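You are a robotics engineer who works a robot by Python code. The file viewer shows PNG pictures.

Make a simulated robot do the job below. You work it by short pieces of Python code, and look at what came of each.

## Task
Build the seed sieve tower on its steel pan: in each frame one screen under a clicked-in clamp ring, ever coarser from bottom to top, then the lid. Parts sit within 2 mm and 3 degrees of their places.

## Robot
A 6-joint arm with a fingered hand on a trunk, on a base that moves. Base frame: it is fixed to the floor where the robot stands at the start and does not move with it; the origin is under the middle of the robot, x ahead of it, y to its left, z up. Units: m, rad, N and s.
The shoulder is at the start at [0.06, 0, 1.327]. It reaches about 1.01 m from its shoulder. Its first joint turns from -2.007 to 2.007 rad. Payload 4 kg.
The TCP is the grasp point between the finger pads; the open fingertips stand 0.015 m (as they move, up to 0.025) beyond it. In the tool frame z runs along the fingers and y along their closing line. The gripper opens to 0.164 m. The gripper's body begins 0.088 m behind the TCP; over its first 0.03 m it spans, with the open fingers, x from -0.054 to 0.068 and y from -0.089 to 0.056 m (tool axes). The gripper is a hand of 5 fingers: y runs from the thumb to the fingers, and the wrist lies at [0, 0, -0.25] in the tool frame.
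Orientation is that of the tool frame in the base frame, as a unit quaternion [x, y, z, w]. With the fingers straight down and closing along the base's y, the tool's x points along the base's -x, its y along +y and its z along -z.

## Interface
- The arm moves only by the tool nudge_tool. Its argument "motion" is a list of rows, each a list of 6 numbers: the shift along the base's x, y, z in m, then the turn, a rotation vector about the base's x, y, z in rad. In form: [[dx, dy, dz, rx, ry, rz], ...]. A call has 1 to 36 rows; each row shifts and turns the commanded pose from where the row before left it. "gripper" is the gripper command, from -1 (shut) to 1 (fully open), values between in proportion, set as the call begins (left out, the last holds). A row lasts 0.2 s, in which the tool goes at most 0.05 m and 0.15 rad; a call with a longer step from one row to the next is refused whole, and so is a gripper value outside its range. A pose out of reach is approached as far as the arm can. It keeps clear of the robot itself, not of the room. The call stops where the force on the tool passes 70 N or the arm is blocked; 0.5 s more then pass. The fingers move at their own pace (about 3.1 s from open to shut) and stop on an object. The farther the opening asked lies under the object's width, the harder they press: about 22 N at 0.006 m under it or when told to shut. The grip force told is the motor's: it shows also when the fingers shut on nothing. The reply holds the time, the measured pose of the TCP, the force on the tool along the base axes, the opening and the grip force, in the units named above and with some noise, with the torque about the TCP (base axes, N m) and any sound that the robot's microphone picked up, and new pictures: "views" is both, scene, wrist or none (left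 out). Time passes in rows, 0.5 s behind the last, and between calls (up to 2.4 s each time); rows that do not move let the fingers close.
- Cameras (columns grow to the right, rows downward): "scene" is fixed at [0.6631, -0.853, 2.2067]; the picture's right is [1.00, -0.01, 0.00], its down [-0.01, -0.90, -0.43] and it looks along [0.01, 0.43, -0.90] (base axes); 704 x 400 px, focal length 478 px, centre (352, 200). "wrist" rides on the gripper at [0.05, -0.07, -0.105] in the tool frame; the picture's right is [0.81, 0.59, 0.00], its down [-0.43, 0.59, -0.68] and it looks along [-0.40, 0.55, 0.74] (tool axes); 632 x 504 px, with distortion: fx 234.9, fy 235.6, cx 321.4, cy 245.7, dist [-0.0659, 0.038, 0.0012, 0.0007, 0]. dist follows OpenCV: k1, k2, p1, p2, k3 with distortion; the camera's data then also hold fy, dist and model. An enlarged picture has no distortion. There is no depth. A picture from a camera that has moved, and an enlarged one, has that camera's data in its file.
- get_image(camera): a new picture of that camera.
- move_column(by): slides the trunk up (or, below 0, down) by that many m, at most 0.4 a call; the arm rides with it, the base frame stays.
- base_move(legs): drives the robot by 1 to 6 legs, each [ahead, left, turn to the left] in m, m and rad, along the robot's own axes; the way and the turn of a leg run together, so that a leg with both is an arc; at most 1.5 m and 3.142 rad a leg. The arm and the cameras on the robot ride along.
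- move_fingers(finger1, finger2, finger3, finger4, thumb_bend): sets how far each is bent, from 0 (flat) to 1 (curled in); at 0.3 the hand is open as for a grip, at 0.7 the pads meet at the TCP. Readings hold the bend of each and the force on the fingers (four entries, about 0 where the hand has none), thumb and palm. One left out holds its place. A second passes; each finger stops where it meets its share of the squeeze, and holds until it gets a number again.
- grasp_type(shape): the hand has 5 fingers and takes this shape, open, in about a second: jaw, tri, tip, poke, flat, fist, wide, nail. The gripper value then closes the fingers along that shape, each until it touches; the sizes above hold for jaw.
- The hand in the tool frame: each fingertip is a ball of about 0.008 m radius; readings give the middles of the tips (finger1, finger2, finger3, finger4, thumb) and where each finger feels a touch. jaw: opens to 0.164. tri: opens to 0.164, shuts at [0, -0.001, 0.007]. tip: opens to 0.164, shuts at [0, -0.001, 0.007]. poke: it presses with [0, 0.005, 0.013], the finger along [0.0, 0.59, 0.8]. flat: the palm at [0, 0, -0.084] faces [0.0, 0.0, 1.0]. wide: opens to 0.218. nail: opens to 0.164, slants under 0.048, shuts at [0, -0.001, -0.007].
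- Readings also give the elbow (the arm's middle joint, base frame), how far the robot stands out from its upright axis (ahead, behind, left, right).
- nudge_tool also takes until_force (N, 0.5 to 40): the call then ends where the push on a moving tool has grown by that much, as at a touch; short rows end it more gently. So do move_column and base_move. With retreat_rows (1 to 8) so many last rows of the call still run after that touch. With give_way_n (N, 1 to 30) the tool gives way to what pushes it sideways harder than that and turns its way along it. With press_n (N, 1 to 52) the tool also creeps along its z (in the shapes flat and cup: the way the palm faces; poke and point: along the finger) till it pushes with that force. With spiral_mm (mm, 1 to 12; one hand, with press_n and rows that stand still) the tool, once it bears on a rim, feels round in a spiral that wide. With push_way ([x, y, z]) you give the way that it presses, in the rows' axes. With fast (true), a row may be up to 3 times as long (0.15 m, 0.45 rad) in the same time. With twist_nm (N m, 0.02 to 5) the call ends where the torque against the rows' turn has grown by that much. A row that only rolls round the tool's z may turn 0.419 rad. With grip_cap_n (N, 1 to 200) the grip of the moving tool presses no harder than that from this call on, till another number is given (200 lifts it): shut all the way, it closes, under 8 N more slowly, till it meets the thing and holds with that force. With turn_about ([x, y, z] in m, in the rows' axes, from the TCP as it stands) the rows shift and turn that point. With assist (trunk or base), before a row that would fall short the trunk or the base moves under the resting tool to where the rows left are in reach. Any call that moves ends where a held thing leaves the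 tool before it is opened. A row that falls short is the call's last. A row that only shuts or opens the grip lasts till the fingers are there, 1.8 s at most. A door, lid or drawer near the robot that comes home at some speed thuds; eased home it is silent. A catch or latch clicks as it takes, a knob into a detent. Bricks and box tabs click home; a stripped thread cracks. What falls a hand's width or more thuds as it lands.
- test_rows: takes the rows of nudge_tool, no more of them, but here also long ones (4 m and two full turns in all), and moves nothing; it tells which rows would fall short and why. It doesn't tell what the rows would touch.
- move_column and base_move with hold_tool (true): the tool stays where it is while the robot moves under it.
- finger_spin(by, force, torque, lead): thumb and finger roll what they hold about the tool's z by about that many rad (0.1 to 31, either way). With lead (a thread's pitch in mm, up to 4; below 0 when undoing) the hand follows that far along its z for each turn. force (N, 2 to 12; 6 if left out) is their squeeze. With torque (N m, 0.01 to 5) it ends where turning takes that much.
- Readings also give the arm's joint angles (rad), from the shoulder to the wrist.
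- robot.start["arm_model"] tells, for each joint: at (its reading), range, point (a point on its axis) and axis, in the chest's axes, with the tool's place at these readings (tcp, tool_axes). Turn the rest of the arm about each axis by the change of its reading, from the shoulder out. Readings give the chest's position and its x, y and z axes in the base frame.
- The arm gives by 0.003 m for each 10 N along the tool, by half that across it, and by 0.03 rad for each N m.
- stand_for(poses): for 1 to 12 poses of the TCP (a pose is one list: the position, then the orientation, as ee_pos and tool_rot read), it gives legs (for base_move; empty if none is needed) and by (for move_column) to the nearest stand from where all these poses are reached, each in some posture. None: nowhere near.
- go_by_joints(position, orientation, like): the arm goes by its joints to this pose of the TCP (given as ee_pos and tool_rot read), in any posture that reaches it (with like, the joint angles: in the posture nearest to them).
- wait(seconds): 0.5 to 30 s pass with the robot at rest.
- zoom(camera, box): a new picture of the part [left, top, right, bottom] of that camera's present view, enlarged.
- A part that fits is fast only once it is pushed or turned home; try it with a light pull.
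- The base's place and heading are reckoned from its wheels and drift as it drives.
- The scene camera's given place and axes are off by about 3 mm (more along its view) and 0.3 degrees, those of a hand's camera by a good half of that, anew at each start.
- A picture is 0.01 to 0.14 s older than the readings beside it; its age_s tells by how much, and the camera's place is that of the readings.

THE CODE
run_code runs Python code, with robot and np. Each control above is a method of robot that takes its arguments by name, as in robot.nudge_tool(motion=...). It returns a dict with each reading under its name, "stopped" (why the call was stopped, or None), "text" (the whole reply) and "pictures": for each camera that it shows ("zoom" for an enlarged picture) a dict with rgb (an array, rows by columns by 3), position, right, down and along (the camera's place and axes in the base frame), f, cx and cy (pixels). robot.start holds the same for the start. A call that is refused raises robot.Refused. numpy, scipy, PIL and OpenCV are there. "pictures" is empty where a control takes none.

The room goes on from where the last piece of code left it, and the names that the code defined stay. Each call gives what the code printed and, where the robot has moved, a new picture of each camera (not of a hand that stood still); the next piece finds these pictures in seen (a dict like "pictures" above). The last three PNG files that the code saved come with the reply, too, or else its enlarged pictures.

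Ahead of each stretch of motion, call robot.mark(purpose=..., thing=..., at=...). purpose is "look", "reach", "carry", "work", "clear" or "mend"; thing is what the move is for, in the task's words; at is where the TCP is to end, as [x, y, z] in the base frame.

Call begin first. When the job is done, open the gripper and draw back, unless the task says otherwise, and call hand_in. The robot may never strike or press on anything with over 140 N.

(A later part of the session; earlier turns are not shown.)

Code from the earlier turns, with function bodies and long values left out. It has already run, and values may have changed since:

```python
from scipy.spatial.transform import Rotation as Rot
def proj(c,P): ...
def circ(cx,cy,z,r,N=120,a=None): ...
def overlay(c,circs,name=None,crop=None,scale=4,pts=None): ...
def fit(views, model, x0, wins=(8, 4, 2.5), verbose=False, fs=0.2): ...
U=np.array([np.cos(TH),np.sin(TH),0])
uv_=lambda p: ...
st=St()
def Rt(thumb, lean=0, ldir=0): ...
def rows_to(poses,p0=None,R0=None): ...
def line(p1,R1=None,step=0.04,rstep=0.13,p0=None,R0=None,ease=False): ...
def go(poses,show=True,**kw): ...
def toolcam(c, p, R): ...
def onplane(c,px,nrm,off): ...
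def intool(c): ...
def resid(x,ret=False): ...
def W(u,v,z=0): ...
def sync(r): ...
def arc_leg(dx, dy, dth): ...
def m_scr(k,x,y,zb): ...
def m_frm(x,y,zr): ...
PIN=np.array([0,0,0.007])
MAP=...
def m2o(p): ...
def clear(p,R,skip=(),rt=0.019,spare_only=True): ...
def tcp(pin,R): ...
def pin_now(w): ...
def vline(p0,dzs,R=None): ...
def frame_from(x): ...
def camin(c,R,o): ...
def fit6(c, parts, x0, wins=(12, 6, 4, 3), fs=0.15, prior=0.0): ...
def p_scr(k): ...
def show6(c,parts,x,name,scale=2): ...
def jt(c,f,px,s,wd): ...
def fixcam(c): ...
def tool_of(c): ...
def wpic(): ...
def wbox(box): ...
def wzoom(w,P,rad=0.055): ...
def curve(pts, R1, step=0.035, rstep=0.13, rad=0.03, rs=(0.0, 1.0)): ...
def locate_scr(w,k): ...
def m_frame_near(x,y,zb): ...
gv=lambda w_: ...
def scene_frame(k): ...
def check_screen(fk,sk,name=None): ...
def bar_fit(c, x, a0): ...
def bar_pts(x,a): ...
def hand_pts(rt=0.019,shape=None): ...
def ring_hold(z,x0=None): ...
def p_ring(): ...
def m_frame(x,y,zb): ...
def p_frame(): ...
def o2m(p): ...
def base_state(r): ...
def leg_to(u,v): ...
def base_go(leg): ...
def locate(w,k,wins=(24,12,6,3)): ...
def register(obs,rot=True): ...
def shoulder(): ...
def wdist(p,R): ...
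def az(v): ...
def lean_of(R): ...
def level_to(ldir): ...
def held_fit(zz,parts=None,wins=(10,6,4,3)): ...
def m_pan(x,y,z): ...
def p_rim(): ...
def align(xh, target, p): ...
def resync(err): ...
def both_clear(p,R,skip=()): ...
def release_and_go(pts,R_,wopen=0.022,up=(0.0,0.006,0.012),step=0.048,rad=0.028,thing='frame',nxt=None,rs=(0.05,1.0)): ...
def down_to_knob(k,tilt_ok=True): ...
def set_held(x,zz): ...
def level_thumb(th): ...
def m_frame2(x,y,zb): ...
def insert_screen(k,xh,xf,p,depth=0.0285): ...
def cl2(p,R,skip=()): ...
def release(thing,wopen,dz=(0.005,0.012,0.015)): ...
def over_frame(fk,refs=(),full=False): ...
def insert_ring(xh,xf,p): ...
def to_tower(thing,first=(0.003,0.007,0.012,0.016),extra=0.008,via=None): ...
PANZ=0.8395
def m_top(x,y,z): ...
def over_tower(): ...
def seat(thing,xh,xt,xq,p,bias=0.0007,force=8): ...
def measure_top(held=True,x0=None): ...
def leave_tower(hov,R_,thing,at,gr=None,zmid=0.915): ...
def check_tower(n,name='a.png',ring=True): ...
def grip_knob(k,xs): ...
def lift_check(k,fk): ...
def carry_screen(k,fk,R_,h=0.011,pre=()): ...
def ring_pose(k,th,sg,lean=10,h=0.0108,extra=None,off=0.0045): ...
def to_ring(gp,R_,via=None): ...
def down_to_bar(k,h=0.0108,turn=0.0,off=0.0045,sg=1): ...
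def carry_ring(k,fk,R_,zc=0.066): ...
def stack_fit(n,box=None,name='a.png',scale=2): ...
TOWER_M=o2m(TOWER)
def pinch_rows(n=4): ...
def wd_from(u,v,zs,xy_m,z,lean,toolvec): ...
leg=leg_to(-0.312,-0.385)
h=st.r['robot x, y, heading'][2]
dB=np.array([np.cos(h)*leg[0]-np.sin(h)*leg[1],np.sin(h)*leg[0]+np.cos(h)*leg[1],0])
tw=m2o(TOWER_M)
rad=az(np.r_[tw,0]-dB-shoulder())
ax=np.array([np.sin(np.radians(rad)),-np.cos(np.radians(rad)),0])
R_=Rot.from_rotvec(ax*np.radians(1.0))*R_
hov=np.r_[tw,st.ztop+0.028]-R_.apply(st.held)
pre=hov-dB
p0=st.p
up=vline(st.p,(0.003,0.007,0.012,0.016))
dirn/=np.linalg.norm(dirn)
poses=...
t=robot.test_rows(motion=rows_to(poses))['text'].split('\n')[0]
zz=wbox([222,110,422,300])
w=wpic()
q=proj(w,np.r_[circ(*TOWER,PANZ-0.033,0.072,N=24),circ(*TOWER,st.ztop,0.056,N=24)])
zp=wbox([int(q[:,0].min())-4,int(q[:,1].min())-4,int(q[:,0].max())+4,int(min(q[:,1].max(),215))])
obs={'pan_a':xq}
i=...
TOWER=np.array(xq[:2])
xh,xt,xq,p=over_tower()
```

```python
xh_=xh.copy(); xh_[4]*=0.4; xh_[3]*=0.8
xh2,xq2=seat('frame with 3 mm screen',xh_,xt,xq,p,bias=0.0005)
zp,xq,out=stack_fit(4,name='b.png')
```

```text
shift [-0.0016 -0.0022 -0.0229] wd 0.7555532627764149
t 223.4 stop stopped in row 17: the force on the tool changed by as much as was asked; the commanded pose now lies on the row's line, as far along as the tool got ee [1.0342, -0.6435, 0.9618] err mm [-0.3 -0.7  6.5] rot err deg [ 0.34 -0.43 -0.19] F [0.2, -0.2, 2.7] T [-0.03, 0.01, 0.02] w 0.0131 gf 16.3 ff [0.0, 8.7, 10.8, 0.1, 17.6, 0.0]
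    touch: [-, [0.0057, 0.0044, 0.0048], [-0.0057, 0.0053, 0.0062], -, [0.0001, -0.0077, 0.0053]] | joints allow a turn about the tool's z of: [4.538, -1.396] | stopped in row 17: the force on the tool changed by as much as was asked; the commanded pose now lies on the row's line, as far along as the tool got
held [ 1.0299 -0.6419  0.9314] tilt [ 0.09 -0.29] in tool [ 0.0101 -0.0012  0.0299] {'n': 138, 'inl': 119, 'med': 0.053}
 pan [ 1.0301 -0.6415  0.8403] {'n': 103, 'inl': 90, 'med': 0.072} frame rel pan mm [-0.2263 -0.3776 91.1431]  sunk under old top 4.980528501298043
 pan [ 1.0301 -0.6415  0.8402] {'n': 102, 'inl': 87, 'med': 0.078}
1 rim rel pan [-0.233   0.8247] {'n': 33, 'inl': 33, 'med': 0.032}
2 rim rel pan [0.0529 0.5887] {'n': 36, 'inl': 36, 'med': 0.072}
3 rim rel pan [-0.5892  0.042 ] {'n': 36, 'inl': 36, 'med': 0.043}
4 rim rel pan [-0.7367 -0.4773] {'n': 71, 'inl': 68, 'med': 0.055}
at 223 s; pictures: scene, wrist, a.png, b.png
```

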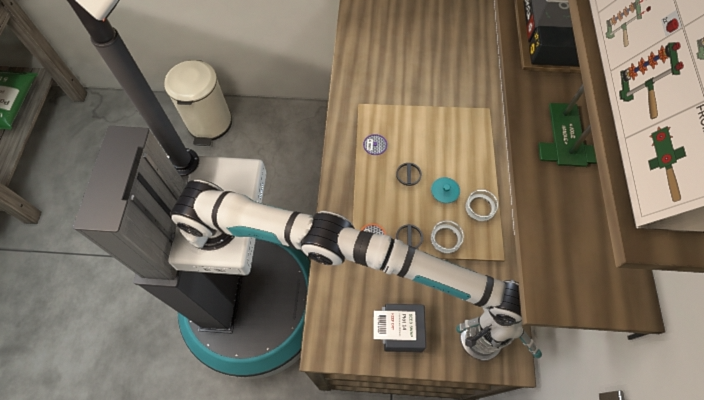

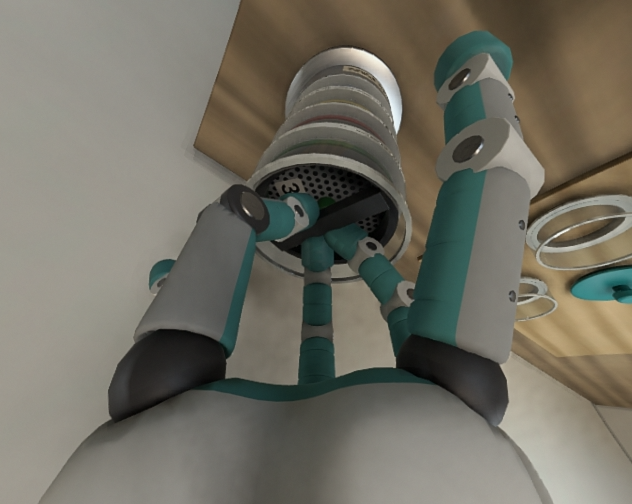

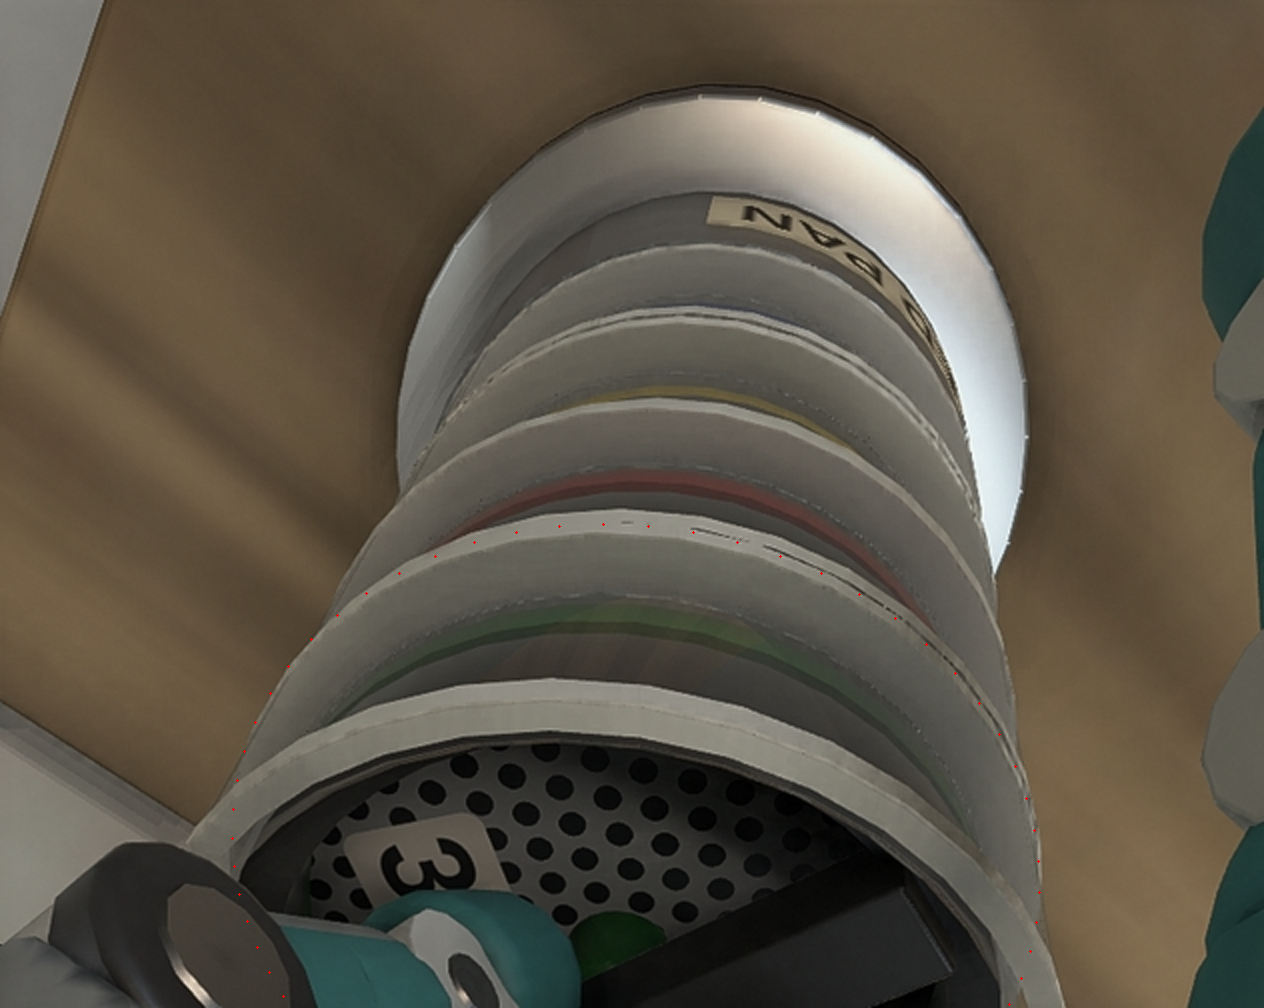

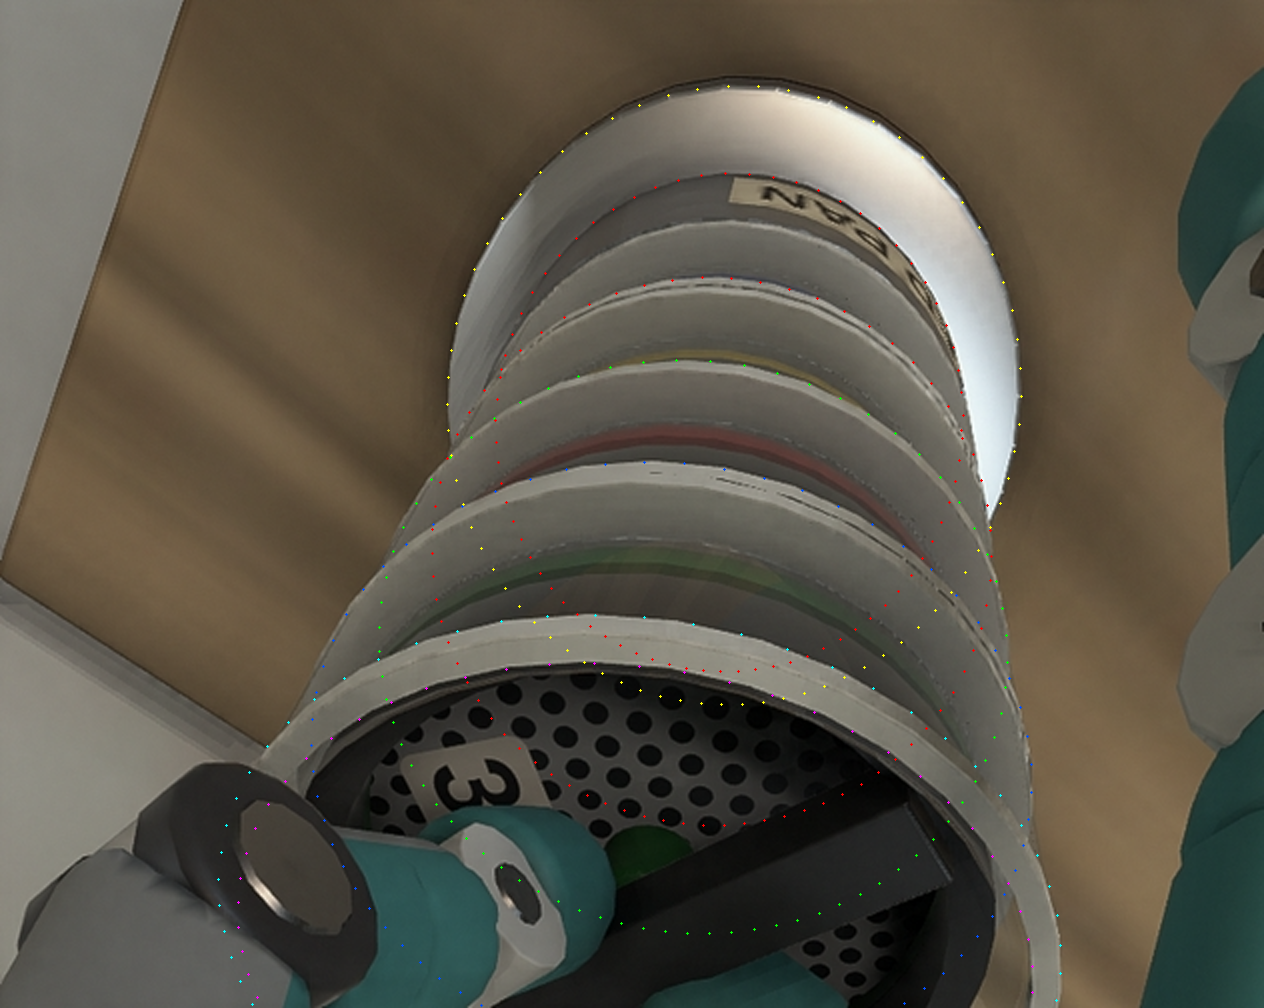

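```python
register(obs,rot=True); print(uv_(base_state(st.r)[0]))
def let_go(thing,w,sh=0.0012):
    td=st.R.apply([0,-1,0])*[1,1,0]; td/=np.linalg.norm(td); p0=st.p.copy()
    robot.mark(purpose='clear',thing=thing,at=list(p0+[0,0,0.034]))
    return go([(p0+td*sh*0.5,st.R),(p0+td*sh,st.R),(p0+td*sh+[0,0,0.004],st.R),(p0+td*sh+[0,0,0.016],st.R),(p0+td*sh+[0,0,0.034],st.R)],gripper=gv(w),grip_cap_n=200)
r=let_go('frame with 3 mm screen',0.0175,sh=0.0008); st.ztop+=0.032
zp,xq,out=stack_fit(4,name='b.png')
rad=az(np.r_[m2o(MAP['s4']),0]-shoulder()); R_=Rt(rad-108,4.5,rad); gp=np.r_[m2o(MAP['s4']),st.zb+0.0075]-R_.apply(PIN); print(rad,wdist(gp,R_),cl2(gp,R_,('s4',)))
rad5=az(np.r_[m2o(MAP['f5']),0]-shoulder())
for l in (7,8,9,10):
    Rf=Rt(rad5-108,l,rad5); fp=np.r_[m2o(MAP['f5']),st.zb+0.012]-Rf.apply([0,0,0.016]); print(l,wdist(fp,Rf),cl2(fp,Rf,('f5',)),clear(fp,Rf,('f5',)))
```

```text
T [ 0.0062 -0.0068 -0.0253] res [ 0.35 -0.37 -0.17  1.17 -0.18 -0.8 ]
[-0.3173 -0.3847]
t 225.4 stop None ee [1.0347, -0.6435, 0.995] err mm [ 0.5  0.  -1.3] rot err deg [ 0.34 -0.43 -0.19] F [0.5, 0.3, 0.0] T [0.01, -0.03, 0.03] w 0.017 gf 0.1 ff [0.1, 0.0, 0.0, 0.1, 0.0, 0.1]
    joints allow a turn about the tool's z of: [4.538, -1.396]
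 pan [ 1.0293 -0.6418  0.8406] {'n': 100, 'inl': 84, 'med': 0.087}
1 rim rel pan [-0.0726  0.8608] {'n': 33, 'inl': 31, 'med': 0.044}
2 rim rel pan [0.2791 0.5986] {'n': 35, 'inl': 34, 'med': 0.082}
3 rim rel pan [-0.2566  0.0792] {'n': 36, 'inl': 35, 'med': 0.049}
4 rim rel pan [-0.6399 -0.4877] {'n': 73, 'inl': 72, 'med': 0.063}
38.25791952044073 0.5817779443431584 [('r4', 77), ('r4', 74)]
7 0.7698508952617451 [('f6', 28), ('lid', 25)] [('board', 3), ('lid', 25), ('f6', 34)]
8 0.7652836161511879 [('f6', 28), ('lid', 25)] [('board', 1), ('lid', 25), ('f6', 34)]
9 0.760732605992723 [('f6', 28), ('lid', 25)] [('board', 0), ('lid', 25), ('f6', 34)]
10 0.7561995572842647 [('f6', 28), ('lid', 25)] [('board', -2), ('lid', 25), ('f6', 34)]
at 225 s; pictures: scene, wrist, b.png
```

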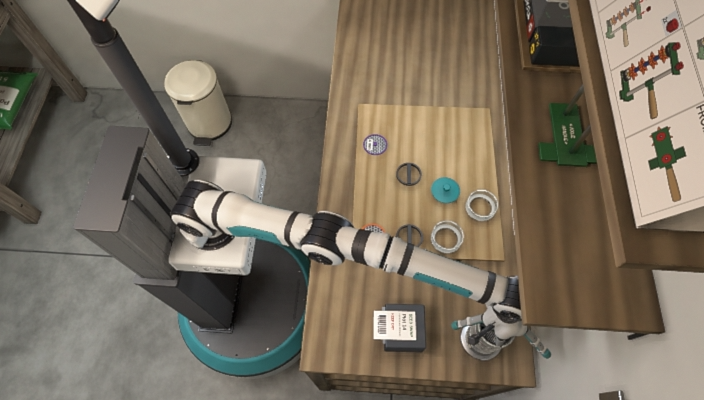

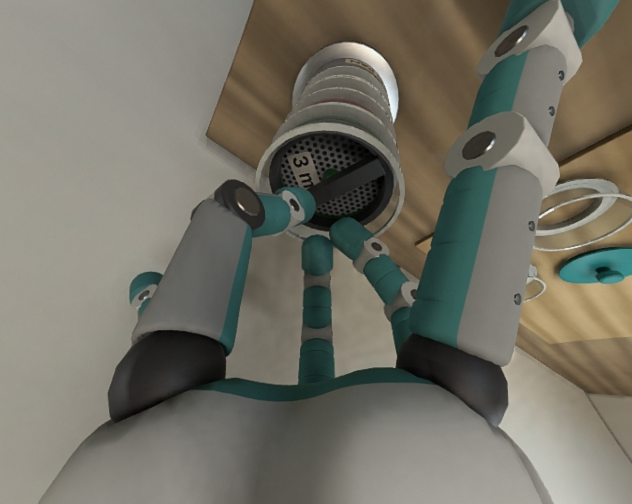

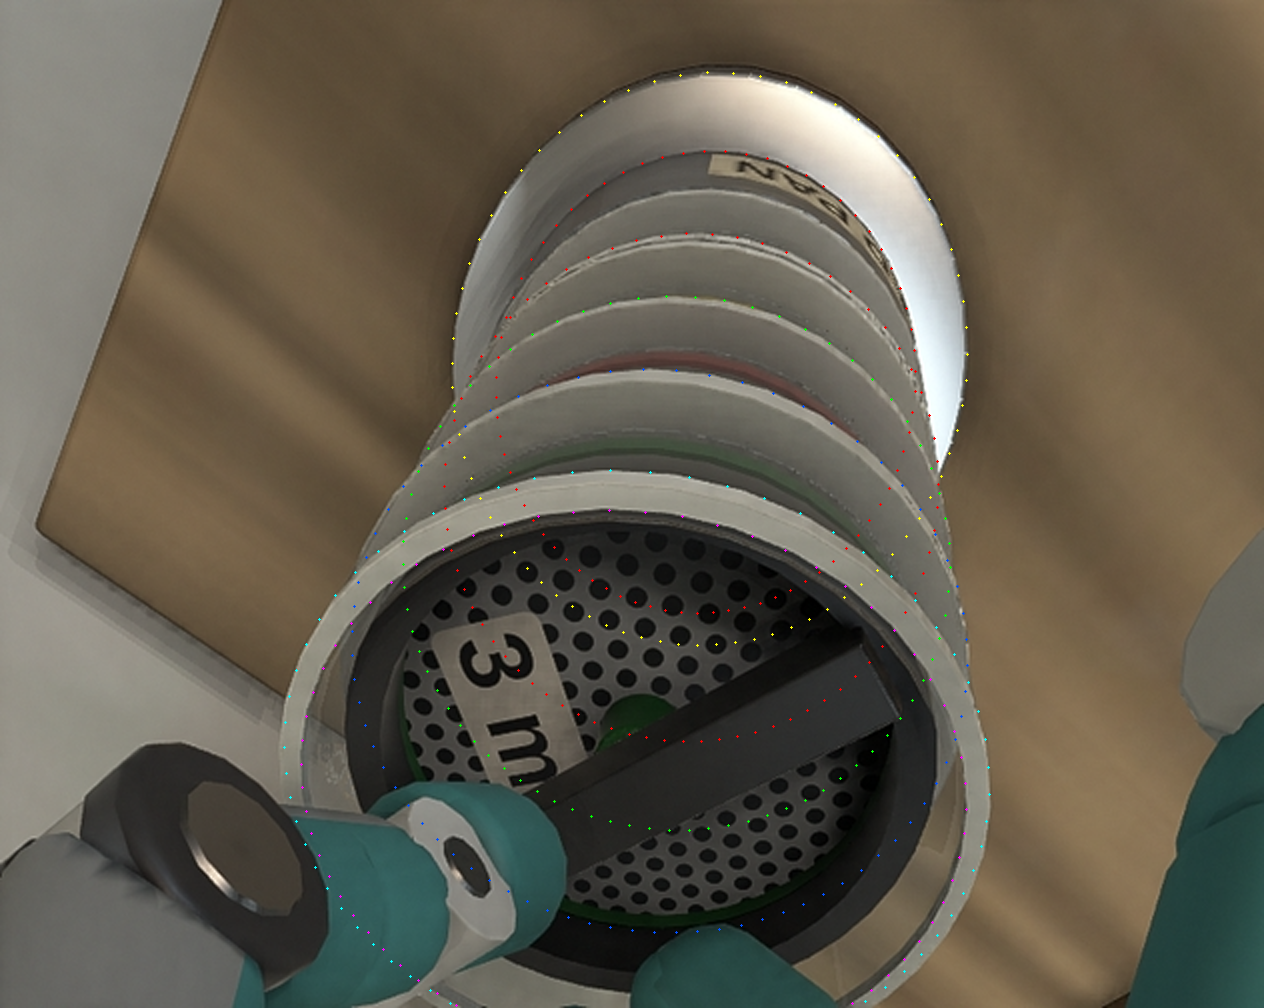

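```python
TOWER=np.array(xq[:2])*0.5+0.5*np.array(xq2[:2]); TOWER_M=o2m(TOWER); MAP['pan_a']=TOWER_M
leg=leg_to(-0.3125,-0.215); h=st.r['robot x, y, heading'][2]
dB=np.array([np.cos(h)*leg[0]-np.sin(h)*leg[1],np.sin(h)*leg[0]+np.cos(h)*leg[1],0]); print(leg,dB)
rad5=az(np.r_[m2o(MAP['f5']),0]-dB-shoulder())
for l in (3,4,5):
    Rf=Rt(rad5-108,l,rad5); fp=np.r_[m2o(MAP['f5']),st.zb+0.009]-Rf.apply([0,0,0.016]); print(l,rad5,wdist(fp-dB,Rf),cl2(fp,Rf,('f5',)),clear(fp,Rf,('f5',)))
rad=az(np.r_[m2o(MAP['s4']),0]-dB-shoulder()); th=-95
R_=Rt(th,4.0,th+108); gp=np.r_[m2o(MAP['s4']),st.zb+0.0075]-R_.apply(PIN); print(rad,wdist(gp-dB,R_),cl2(gp,R_,('s4',)))
pre=np.r_[(gp-dB)[:2],0.895]
st.spare='park'; dirn=(pre-st.p)*[1,1,0]; dirn/=np.linalg.norm(dirn)
poses=curve([st.p+dirn*0.03+[0,0,0.010],st.p+dirn*0.19+[0,0,0.006],pre-dirn*0.08+[0,0,0.025],pre],R_,step=0.048,rad=0.04,rs=(0.15,1))
hp=np.array([h_[1] for h_ in hand_pts(0.015)]); cl=[]
for p_,Rr in poses:
    P=p_+Rr.apply(hp); cl.append(np.hypot(np.clip(np.linalg.norm(P[:,:2]-TOWER,axis=1)-0.0472,0,None),np.clip(P[:,2]-st.ztop,0,None)).min()-0.0085)
print(len(poses),np.round(np.array(cl)*1000),[clear(p_,Rr,spare_only=False)[0] for p_,Rr in poses[-6:]],max(wdist(*a) for a in poses))
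t=robot.test_rows(motion=rows_to(poses))['text'].split('\n')[0]; print(t)
assert t.startswith('every') and min(cl)>0.008
robot.mark(purpose='reach',thing='4 mm screen',at=list(gp))
r=go(poses,gripper=gv(0.023)); print(r['joint angles'])
check_tower(4)
```

```text
[0.005396871884522453, 0.16963875729407207, 0.0] [0.0225 0.1682 0.    ]
3 -3.511164366434263 0.7582160632320611 [('lid', 13), ('lid', 4)] [('lid', 4), ('board', 7), ('f6', 54)]
4 -3.511164366434263 0.7536030734640239 [('lid', 11), ('lid', 4)] [('lid', 4), ('board', 5), ('f6', 54)]
5 -3.511164366434263 0.7490003632193478 [('lid', 10), ('lid', 4)] [('lid', 4), ('board', 4), ('f6', 54)]
24.369793257626853 0.47741137651760046 [('r4', 29), ('r4', 32)]
16 [ 16.  20.  26.  53.  56.  69.  98. 136. 178. 222. 264. 305. 341. 373. 400. 420.] [('r5', 97), ('f6', 94), ('board', 90), ('board', 81), ('board', 73), ('board', 67)] 0.7447666598664313
every row is in reach
t 229.1 stop None ee [0.7428, -0.1553, 0.8943] err mm [-0.3 -0.7 -0.7] rot err deg [ 0.07 -0.39 -0.16] F [-0.3, 1.3, -0.7] T [0.0, -0.01, 0.03] w 0.0233 gf 0.0 ff [0.1, 0.0, 0.1, 0.0, 0.0, 0.0]
    joints allow a turn about the tool's z of: [4.014, -1.92]
[-0.532, 0.429, 0.0, 2.019, -0.026, 0.614, -1.03]
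pan moved mm [ 0.0306 -0.0347] {'n': 103, 'inl': 97, 'med': 0.078}
top rim rel pan mm [-0.4429 -0.4734] {'n': 112, 'inl': 112, 'med': 0.132}
  free z [-1.486  -1.0943  3.4628] {'n': 112, 'inl': 112, 'med': 0.051}
ring top under rim mm 10.951319159925532 {'n': 60, 'inl': 60, 'med': 0.088}
at 229 s; pictures: scene, wrist, a.png
```

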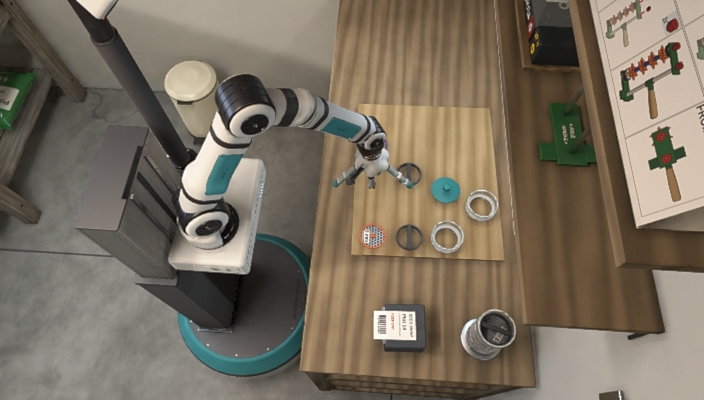

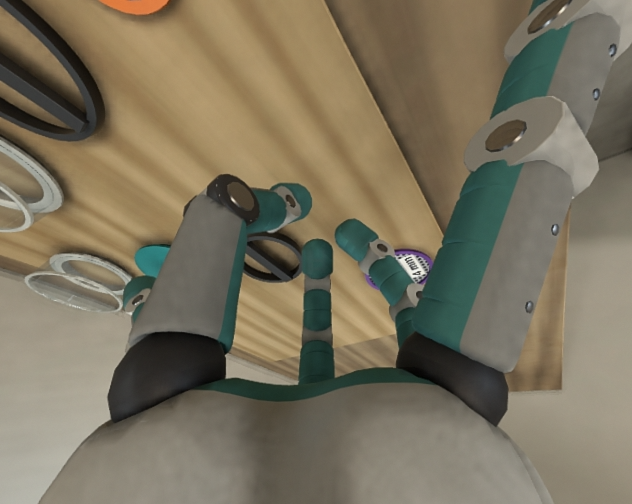

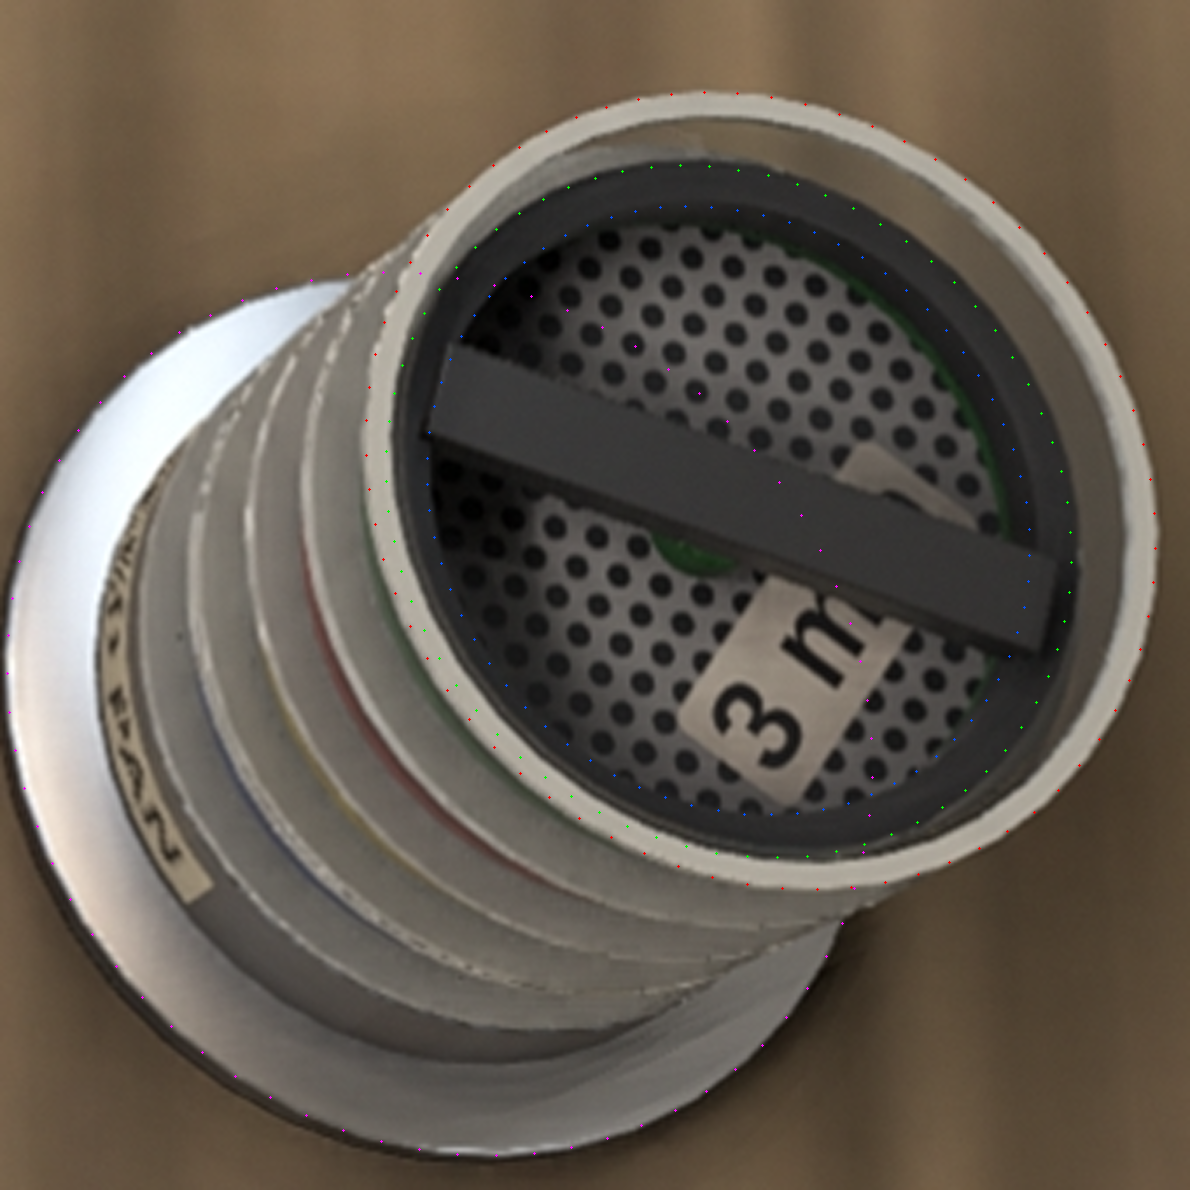

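```python
w=wpic(); obs={'pan_a':np.r_[TOWER,0]}
for k in ['s4','r4','f5','r5','f6']:
    try:
        x,i,z=locate(w,k,wins=(24,12,6,3)); print(k,x,i,(x[:2]-m2o(MAP[k]))*1000)
        if i['inl']>40 and i['inl']>0.7*i['n'] and abs(x[2]-st.zb)<0.004: obs[k]=x
    except Exception as e: print(k,'fail',e)
register(obs); print(uv_(base_state(st.r)[0]),base_state(st.r)[1],az(U))
overlay(w,[],'a.png',scale=1) if False else None
```

```text
s4 [0.7624 0.0128 0.8122] {'n': 47, 'inl': 46, 'med': 0.035} [-3.7044 -0.9185]
r4 [ 0.8656 -0.1078  0.8132] {'n': 139, 'inl': 109, 'med': 0.08} [-4.3612 -0.9237]
f5 [ 1.0832 -0.2366  0.8139] {'n': 198, 'inl': 196, 'med': 0.055} [-4.0232  0.0952]
r5 [ 0.8476 -0.3289  0.8137] {'n': 130, 'inl': 100, 'med': 0.079} [-3.7737  0.0653]
f6 [ 0.9614 -0.3385  0.8135] {'n': 119, 'inl': 117, 'med': 0.034} [-3.1457 -0.1188]
T [ 0.0026 -0.008  -0.02  ] res [-1.23  0.24 -0.97 -0.24  0.32  0.31  0.66  0.44  0.9  -0.77  0.32  0.01]
[-0.315  -0.3804] -0.08197041243248288 -4.585307362418876
at 229 s; pictures: 461_zoom.png, 462_zoom.png, 463_zoom.png
```

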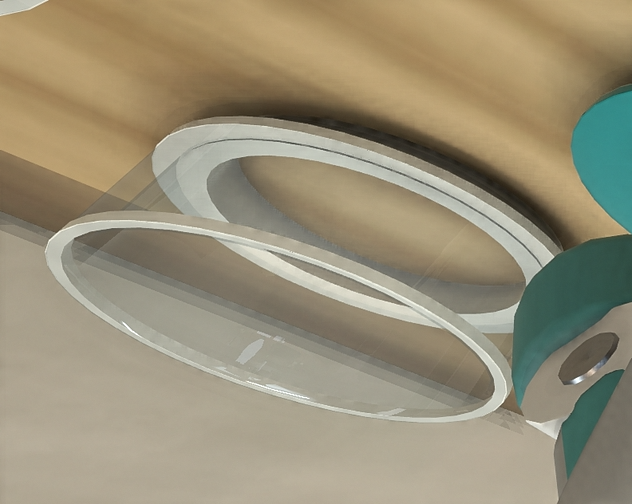

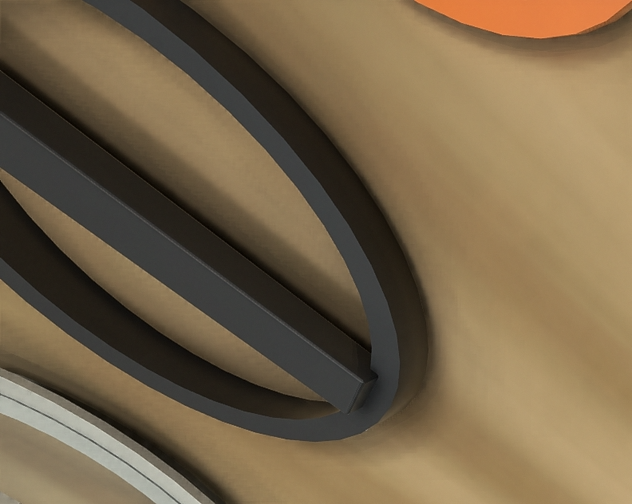

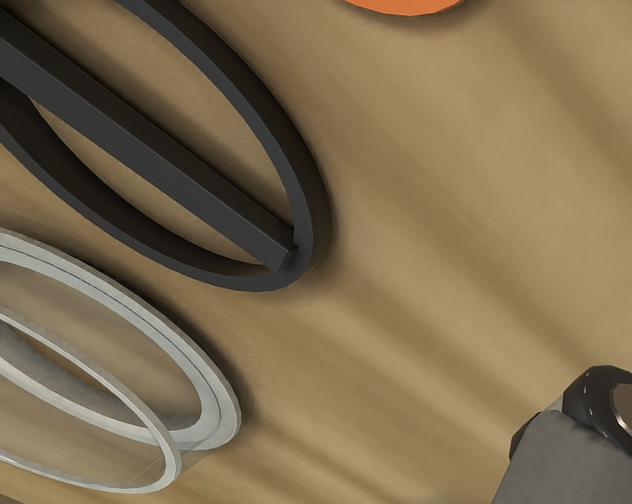

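```python
TOWER_M=o2m(TOWER)
leg=leg_to(-0.313,-0.211); print(leg)
r=base_go(leg)
w=wpic(); obs={}
for k in ['s4','r4','f5']:
    try:
        x,i,z=locate(w,k,wins=(40,24,12,6,3)); print(k,x,i,(x[:2]-m2o(MAP[k]))*1000)
        if i['inl']>40 and i['inl']>0.7*i['n'] and abs(x[2]-st.zb)<0.004: obs[k]=x
    except Exception as e: print(k,'fail',e)
```

```text
[0.0016700528087508733, 0.16942687033085785, 0.0]
t 231.0 stop None ee [0.7607, 0.0144, 0.8945] err mm [-0.3 -0.7 -0.7] rot err deg [ 0.07 -0.27 -0.11] F [-0.2, -0.5, 0.3] T [-0.02, -0.02, 0.01] w 0.0233 gf 0.0 ff [0.0, 0.1, 0.0, 0.0, 0.0, 0.1]
[0.2511, -0.1786, -0.104] [0.2545, -0.1785, 1.1275] [0.9944, -0.1054, -0.0012]
s4 [0.7623 0.016  0.8137] {'n': 97, 'inl': 97, 'med': 0.018} [0.9555 3.3981]
r4 [ 0.8652 -0.1041  0.815 ] {'n': 187, 'inl': 150, 'med': 0.076} [-0.7531  3.37  ]
f5 fail -37 is not a number from 0 to 632
at 231 s; pictures: scene, wrist, 466_zoom.png, 467_zoom.png
```

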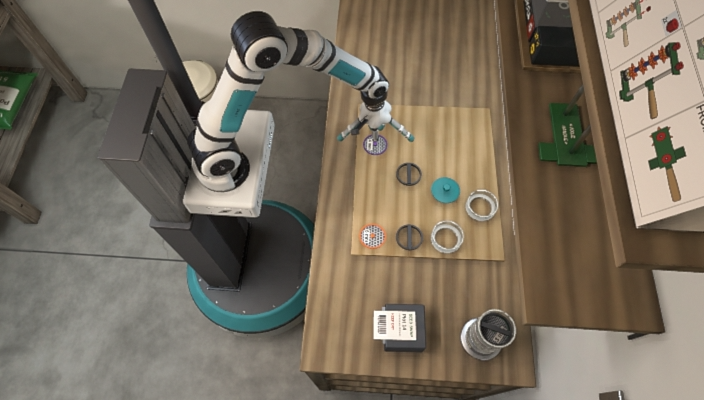

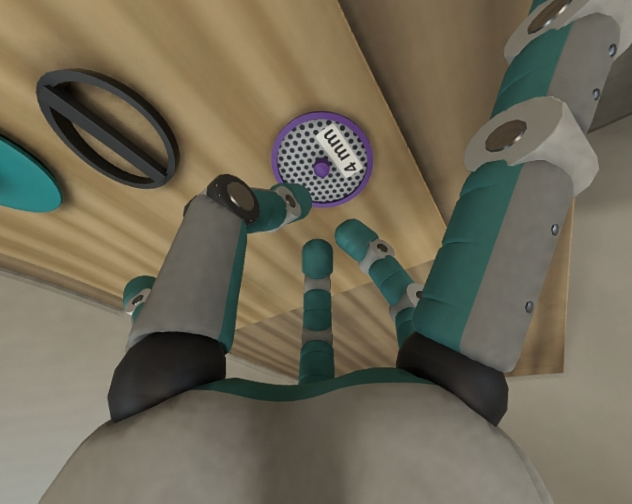

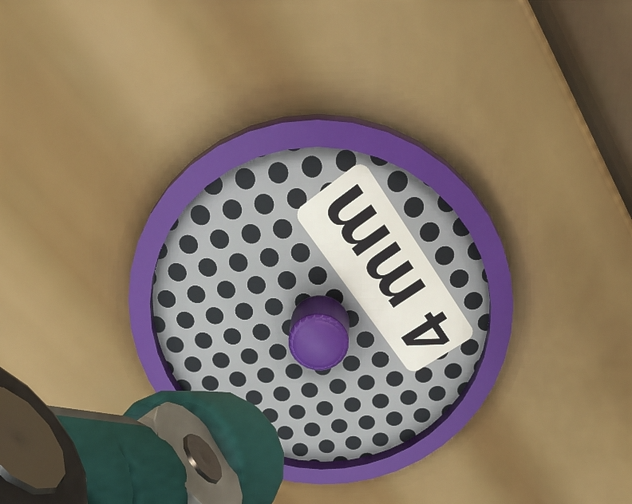

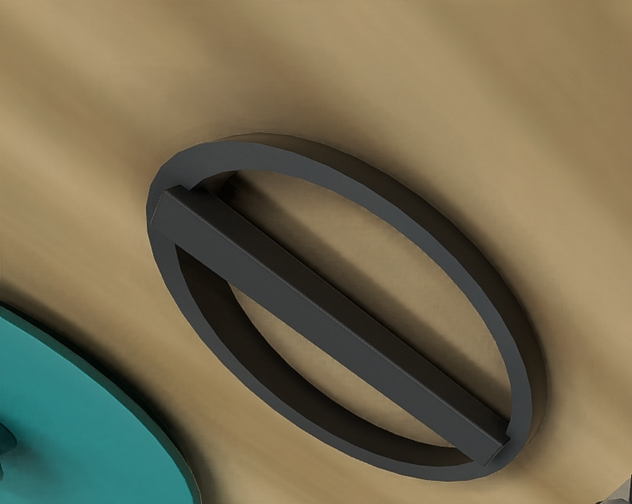

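```python
register(obs,rot=False)
gp=np.r_[m2o(MAP['s4']),st.zb+0.0075]-st.R.apply(PIN); print(lean_of(st.R),cl2(gp,st.R,('s4',)))
robot.mark(purpose='reach',thing='4 mm screen',at=list(gp))
r=go(line(gp+[0,0,0.028],st.R,step=0.02))
xs=down_to_knob('s4')
```

```text
T [ 0.0027 -0.0046 -0.02  ] res [-0.85 -0.01  0.85  0.01]
(4.000000000000042, 12.828112661460768) [('r4', 28), ('r4', 31)]
t 231.9 stop None ee [0.7624, 0.0147, 0.8525] err mm [ 1.4 -1.2 -2.2] rot err deg [ 0.07 -0.27 -0.11] F [0.2, -1.2, 0.3] T [-0.02, 0.0, 0.02] w 0.0233 gf 0.1 ff [0.1, 0.0, 0.0, 0.1, 0.0, 0.1]
    joints allow a turn about the tool's z of: [4.014, -1.92]
[0.7625 0.0161 0.8122] {'n': 86, 'inl': 86, 'med': 0.029} tool [0.7623 0.0164 0.855 ] cmd [0.761  0.0159 0.8547]
d [-0.0003 -0.0004 -0.0283]
t 234.7 stop stopped in row 11: the force on the tool changed by as much as was asked; the commanded pose now lies on the row's line, as far along as the tool got ee [0.7601, 0.0157, 0.8264] err mm [-0.6  0.2  5. ] rot err deg [ 0.07 -0.27 -0.11] F [0.2, -0.2, 1.1] T [-0.06, 0.03, -0.03] w 0.0227 gf 0.0 ff [0.0, 0.0, 0.0, 0.1, 1.6, 0.0]
    touch: [-, -, -, -, [0.0046, -0.0202, 0.0159]] | joints allow a turn about the tool's z of: [4.014, -1.92] | stopped in row 11: the force on the tool changed by as much as was asked; the commanded pose now lies on the row's line, as far along as the tool got
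[[0.1123, -0.0365, -0.0109], [0.0106, 0.0165, 0.006], [-0.0113, 0.0166, 0.007], [-0.1128, -0.0371, -0.011], [0.0001, -0.0188, 0.0056]]
screen in tool [ 0.0001 -0.0001  0.0159] {'n': 78, 'inl': 78, 'med': 0.032}
at 235 s; pictures: scene, wrist, a.png
```

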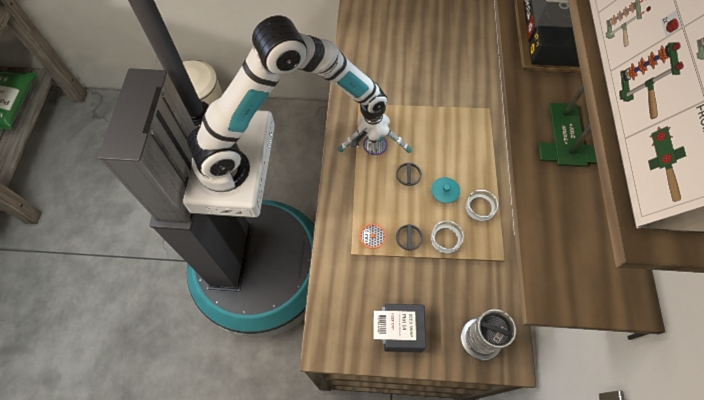

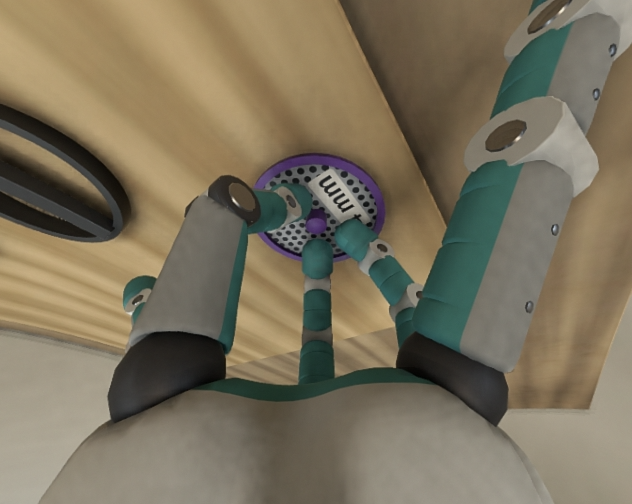

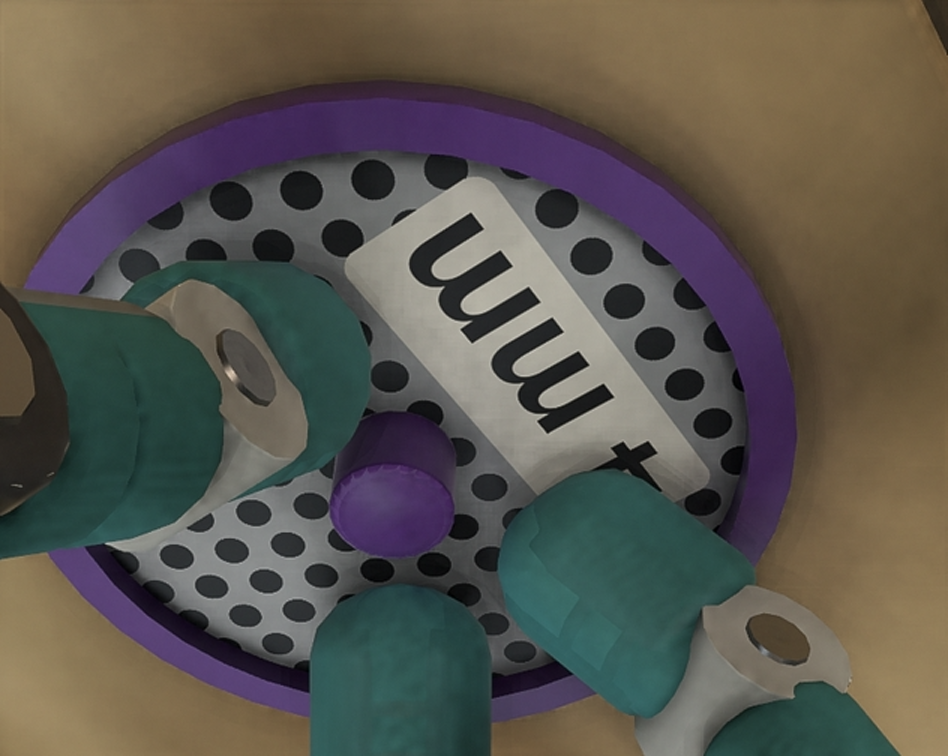

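```python
grip_knob('s4',xs)
ff=st.r['finger forces']; print(ff,st.r['grip_width'])
if min(ff[1],ff[2],ff[4])>0.8: r=lift_check('s4','f5')
```

```text
t 236.4 stop None ee [0.7603, 0.0156, 0.8263] err mm [-0.4  0.1  0.2] rot err deg [ 0.07 -0.39 -0.11] F [0.7, -0.3, 3.1] T [-0.04, -0.03, 0.01] w 0.0082 gf 5.2 ff [0.0, 2.4, 3.9, 0.1, 8.1, 0.0]
    mean force: [-0.15, -0.65, 2.79] | touch: [-, [0.0026, 0.0062, 0.0068], [-0.0027, 0.0057, 0.0081], -, [0.001, -0.0081, 0.0089]] | joints allow a turn about the tool's z of: [4.014, -1.92]
[[0.0994, -0.0333, -0.0004], [0.0086, 0.0109, 0.006], [-0.0069, 0.0109, 0.0068], [-0.1, -0.0329, -0.0011], [0.0005, -0.0114, 0.0069]]
screen in tool [0.0002 0.0006 0.0158] {'n': 71, 'inl': 71, 'med': 0.033}
[0.0, 2.4, 3.9, 0.1, 8.1, 0.0] 0.0082
t 237.4 stop None ee [0.761, 0.0147, 0.8389] err mm [ 0.3 -0.8 -0.4] rot err deg [ 0.18 -0.51 -0.22] F [-0.6, 0.4, 0.7] T [-0.04, 0.0, 0.01] w 0.0083 gf 5.1 ff [0.0, 2.0, 3.6, 0.0, 4.8, 0.1]
    touch: [-, [0.0027, 0.0063, 0.0081], [-0.0032, 0.0058, 0.0083], -, [-0.0002, -0.0058, 0.009]] | joints allow a turn about the tool's z of: [4.014, -1.92]
[[0.0966, -0.0314, 0.0016], [0.0086, 0.0109, 0.006], [-0.0083, 0.0118, 0.0071], [-0.0941, -0.0308, 0.0022], [0.0005, -0.0114, 0.0069]]
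held [0.7626 0.016  0.8223] tilt [-0.84  0.57] in tool [0.0001 0.0007 0.0166] {'n': 186, 'inl': 178, 'med': 0.074}
at 237 s; pictures: scene, wrist, a.png
```

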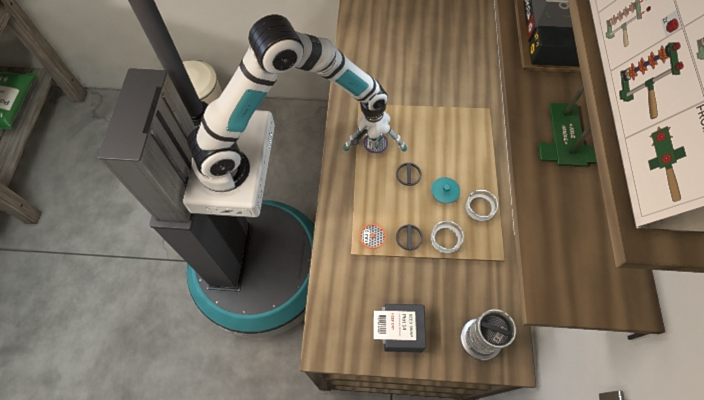

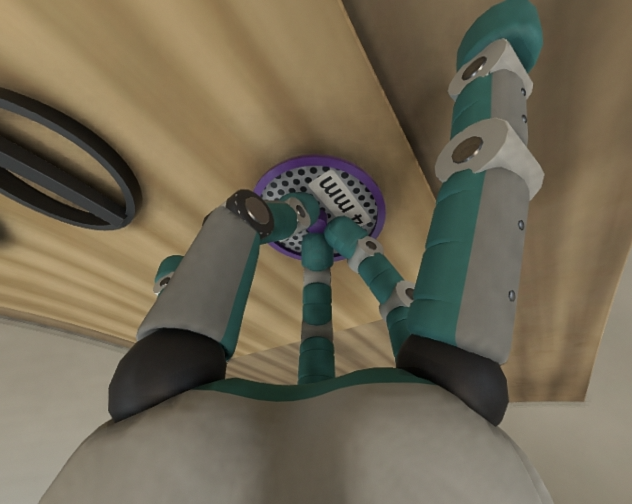

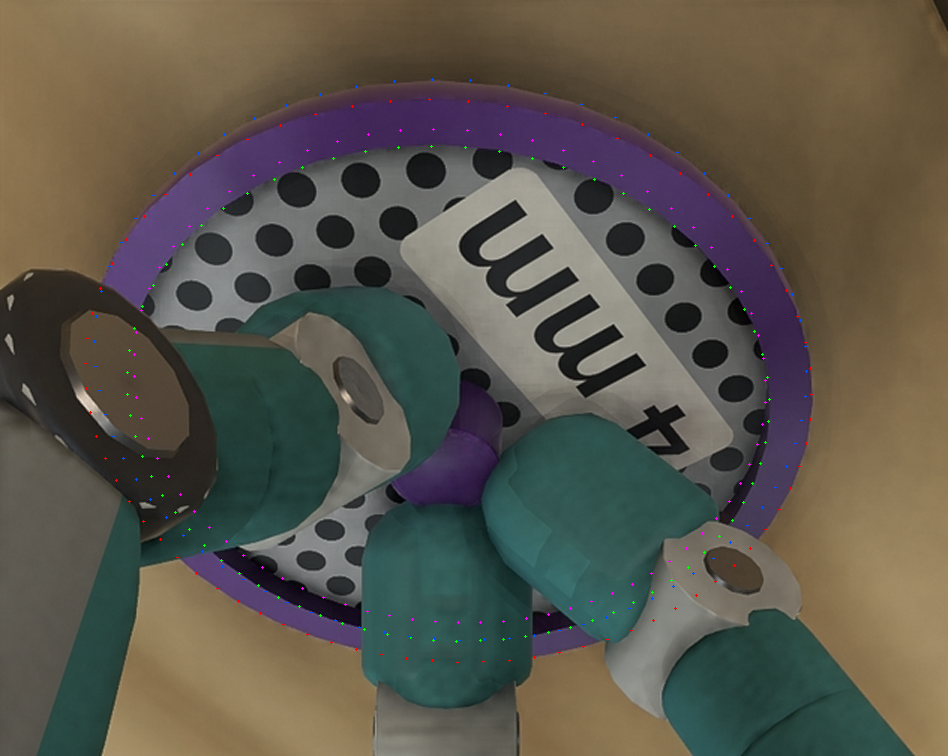

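```python
R_=level_thumb(-97); fp=np.r_[m2o(MAP['f5']),st.zb+0.009]-R_.apply(st.held); print(lean_of(R_),wdist(fp,R_),cl2(fp,R_,('f5',)))
assert wdist(fp,R_)<0.757
r=carry_screen('s4','f5',R_)
xh,xf,p=over_frame('f5',refs=('f6',))
```

```text
(5.3737966206588785, 17.590063827963633) 0.7497548455155822 [('f6', 23), ('lid', 29)]
(5.3737966206588785, 17.590063827963633) 0.7486408780923783
21 ('board', 19) [(11, 'f5'), (15, 'f5'), (18, 'f5')] 0.7486408780923783
t 242.1 stop None ee [1.0835, -0.2356, 0.878] err mm [ 1.  -1.7  1.1] rot err deg [-0.03 -0.6  -0.03] F [-0.9, -0.5, 0.2] T [0.01, 0.01, 0.0] w 0.0081 gf 5.1 ff [0.0, 2.3, 3.7, 0.0, 4.7, 0.0]
    touch: [-, [0.0025, 0.006, 0.0082], [-0.0035, 0.0058, 0.0087], -, [-0.0005, -0.0062, 0.0076]] | joints allow a turn about the tool's z of: [4.538, -1.396]
Traceback (most recent call last):
  File "code69", line 5, in over_frame
    x,i,z=locate(w,k,wins=(16,8,5,3)); e=np.r_[x[:2]+m2o(MAP[fk])-m2o(MAP[k]),x[2]]; print(' via',k,e,i)
          ~~~~~~^^^^^^^^^^^^^^^^^^^^^
  File "code50", line 5, in locate
    z=wzoom(w,[c0[0],c0[1],st.zb+0.02],rad=0.068); x,i=fit([z],lambda x,vi:m_frame(*x),c0,wins=wins)
                                                       ~~~^^^^^^^^^^^^^^^^^^^^^^^^^^^^^^^^^^^^^^^^^^
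  File "code10", line 64, in fit
    s=least_squares(res,x,loss='cauchy',f_scale=fs*win/2.5,x_scale=1e-3); x=s.x
  File "code10", line 63, in res
    return np.concatenate([cres(o,d,ms[vi][j][0]) for vi,j,o,d in E])
           ~~~~~~~~~~~~~~^^^^^^^^^^^^^^^^^^^^^^^^^^^^^^^^^^^^^^^^^^^^
ValueError: need at least one array to concatenate
at 242 s; pictures: scene, wrist, 482_zoom.png
```

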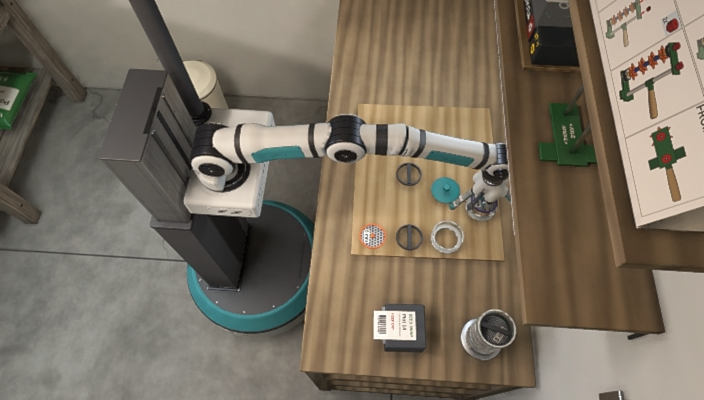

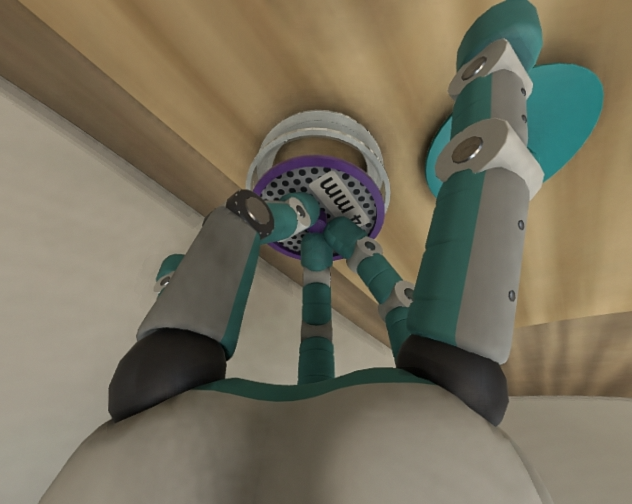

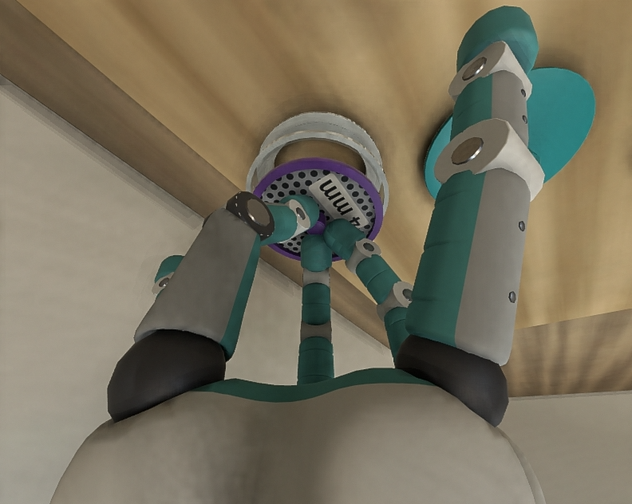

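```python
xh,xf,p=over_frame('f5',full=True)
```

```text
held [ 1.0846 -0.2336  0.8619] tilt [-1.44 -0.68] in tool [-0.0003  0.0005  0.0168] {'n': 180, 'inl': 164, 'med': 0.083}
 frame [ 1.084  -0.2352  0.8124] {'n': 133, 'inl': 114, 'med': 0.127} offset mm [ -0.6457  -1.5449 -49.462 ]
at 242 s; pictures: a.png
```

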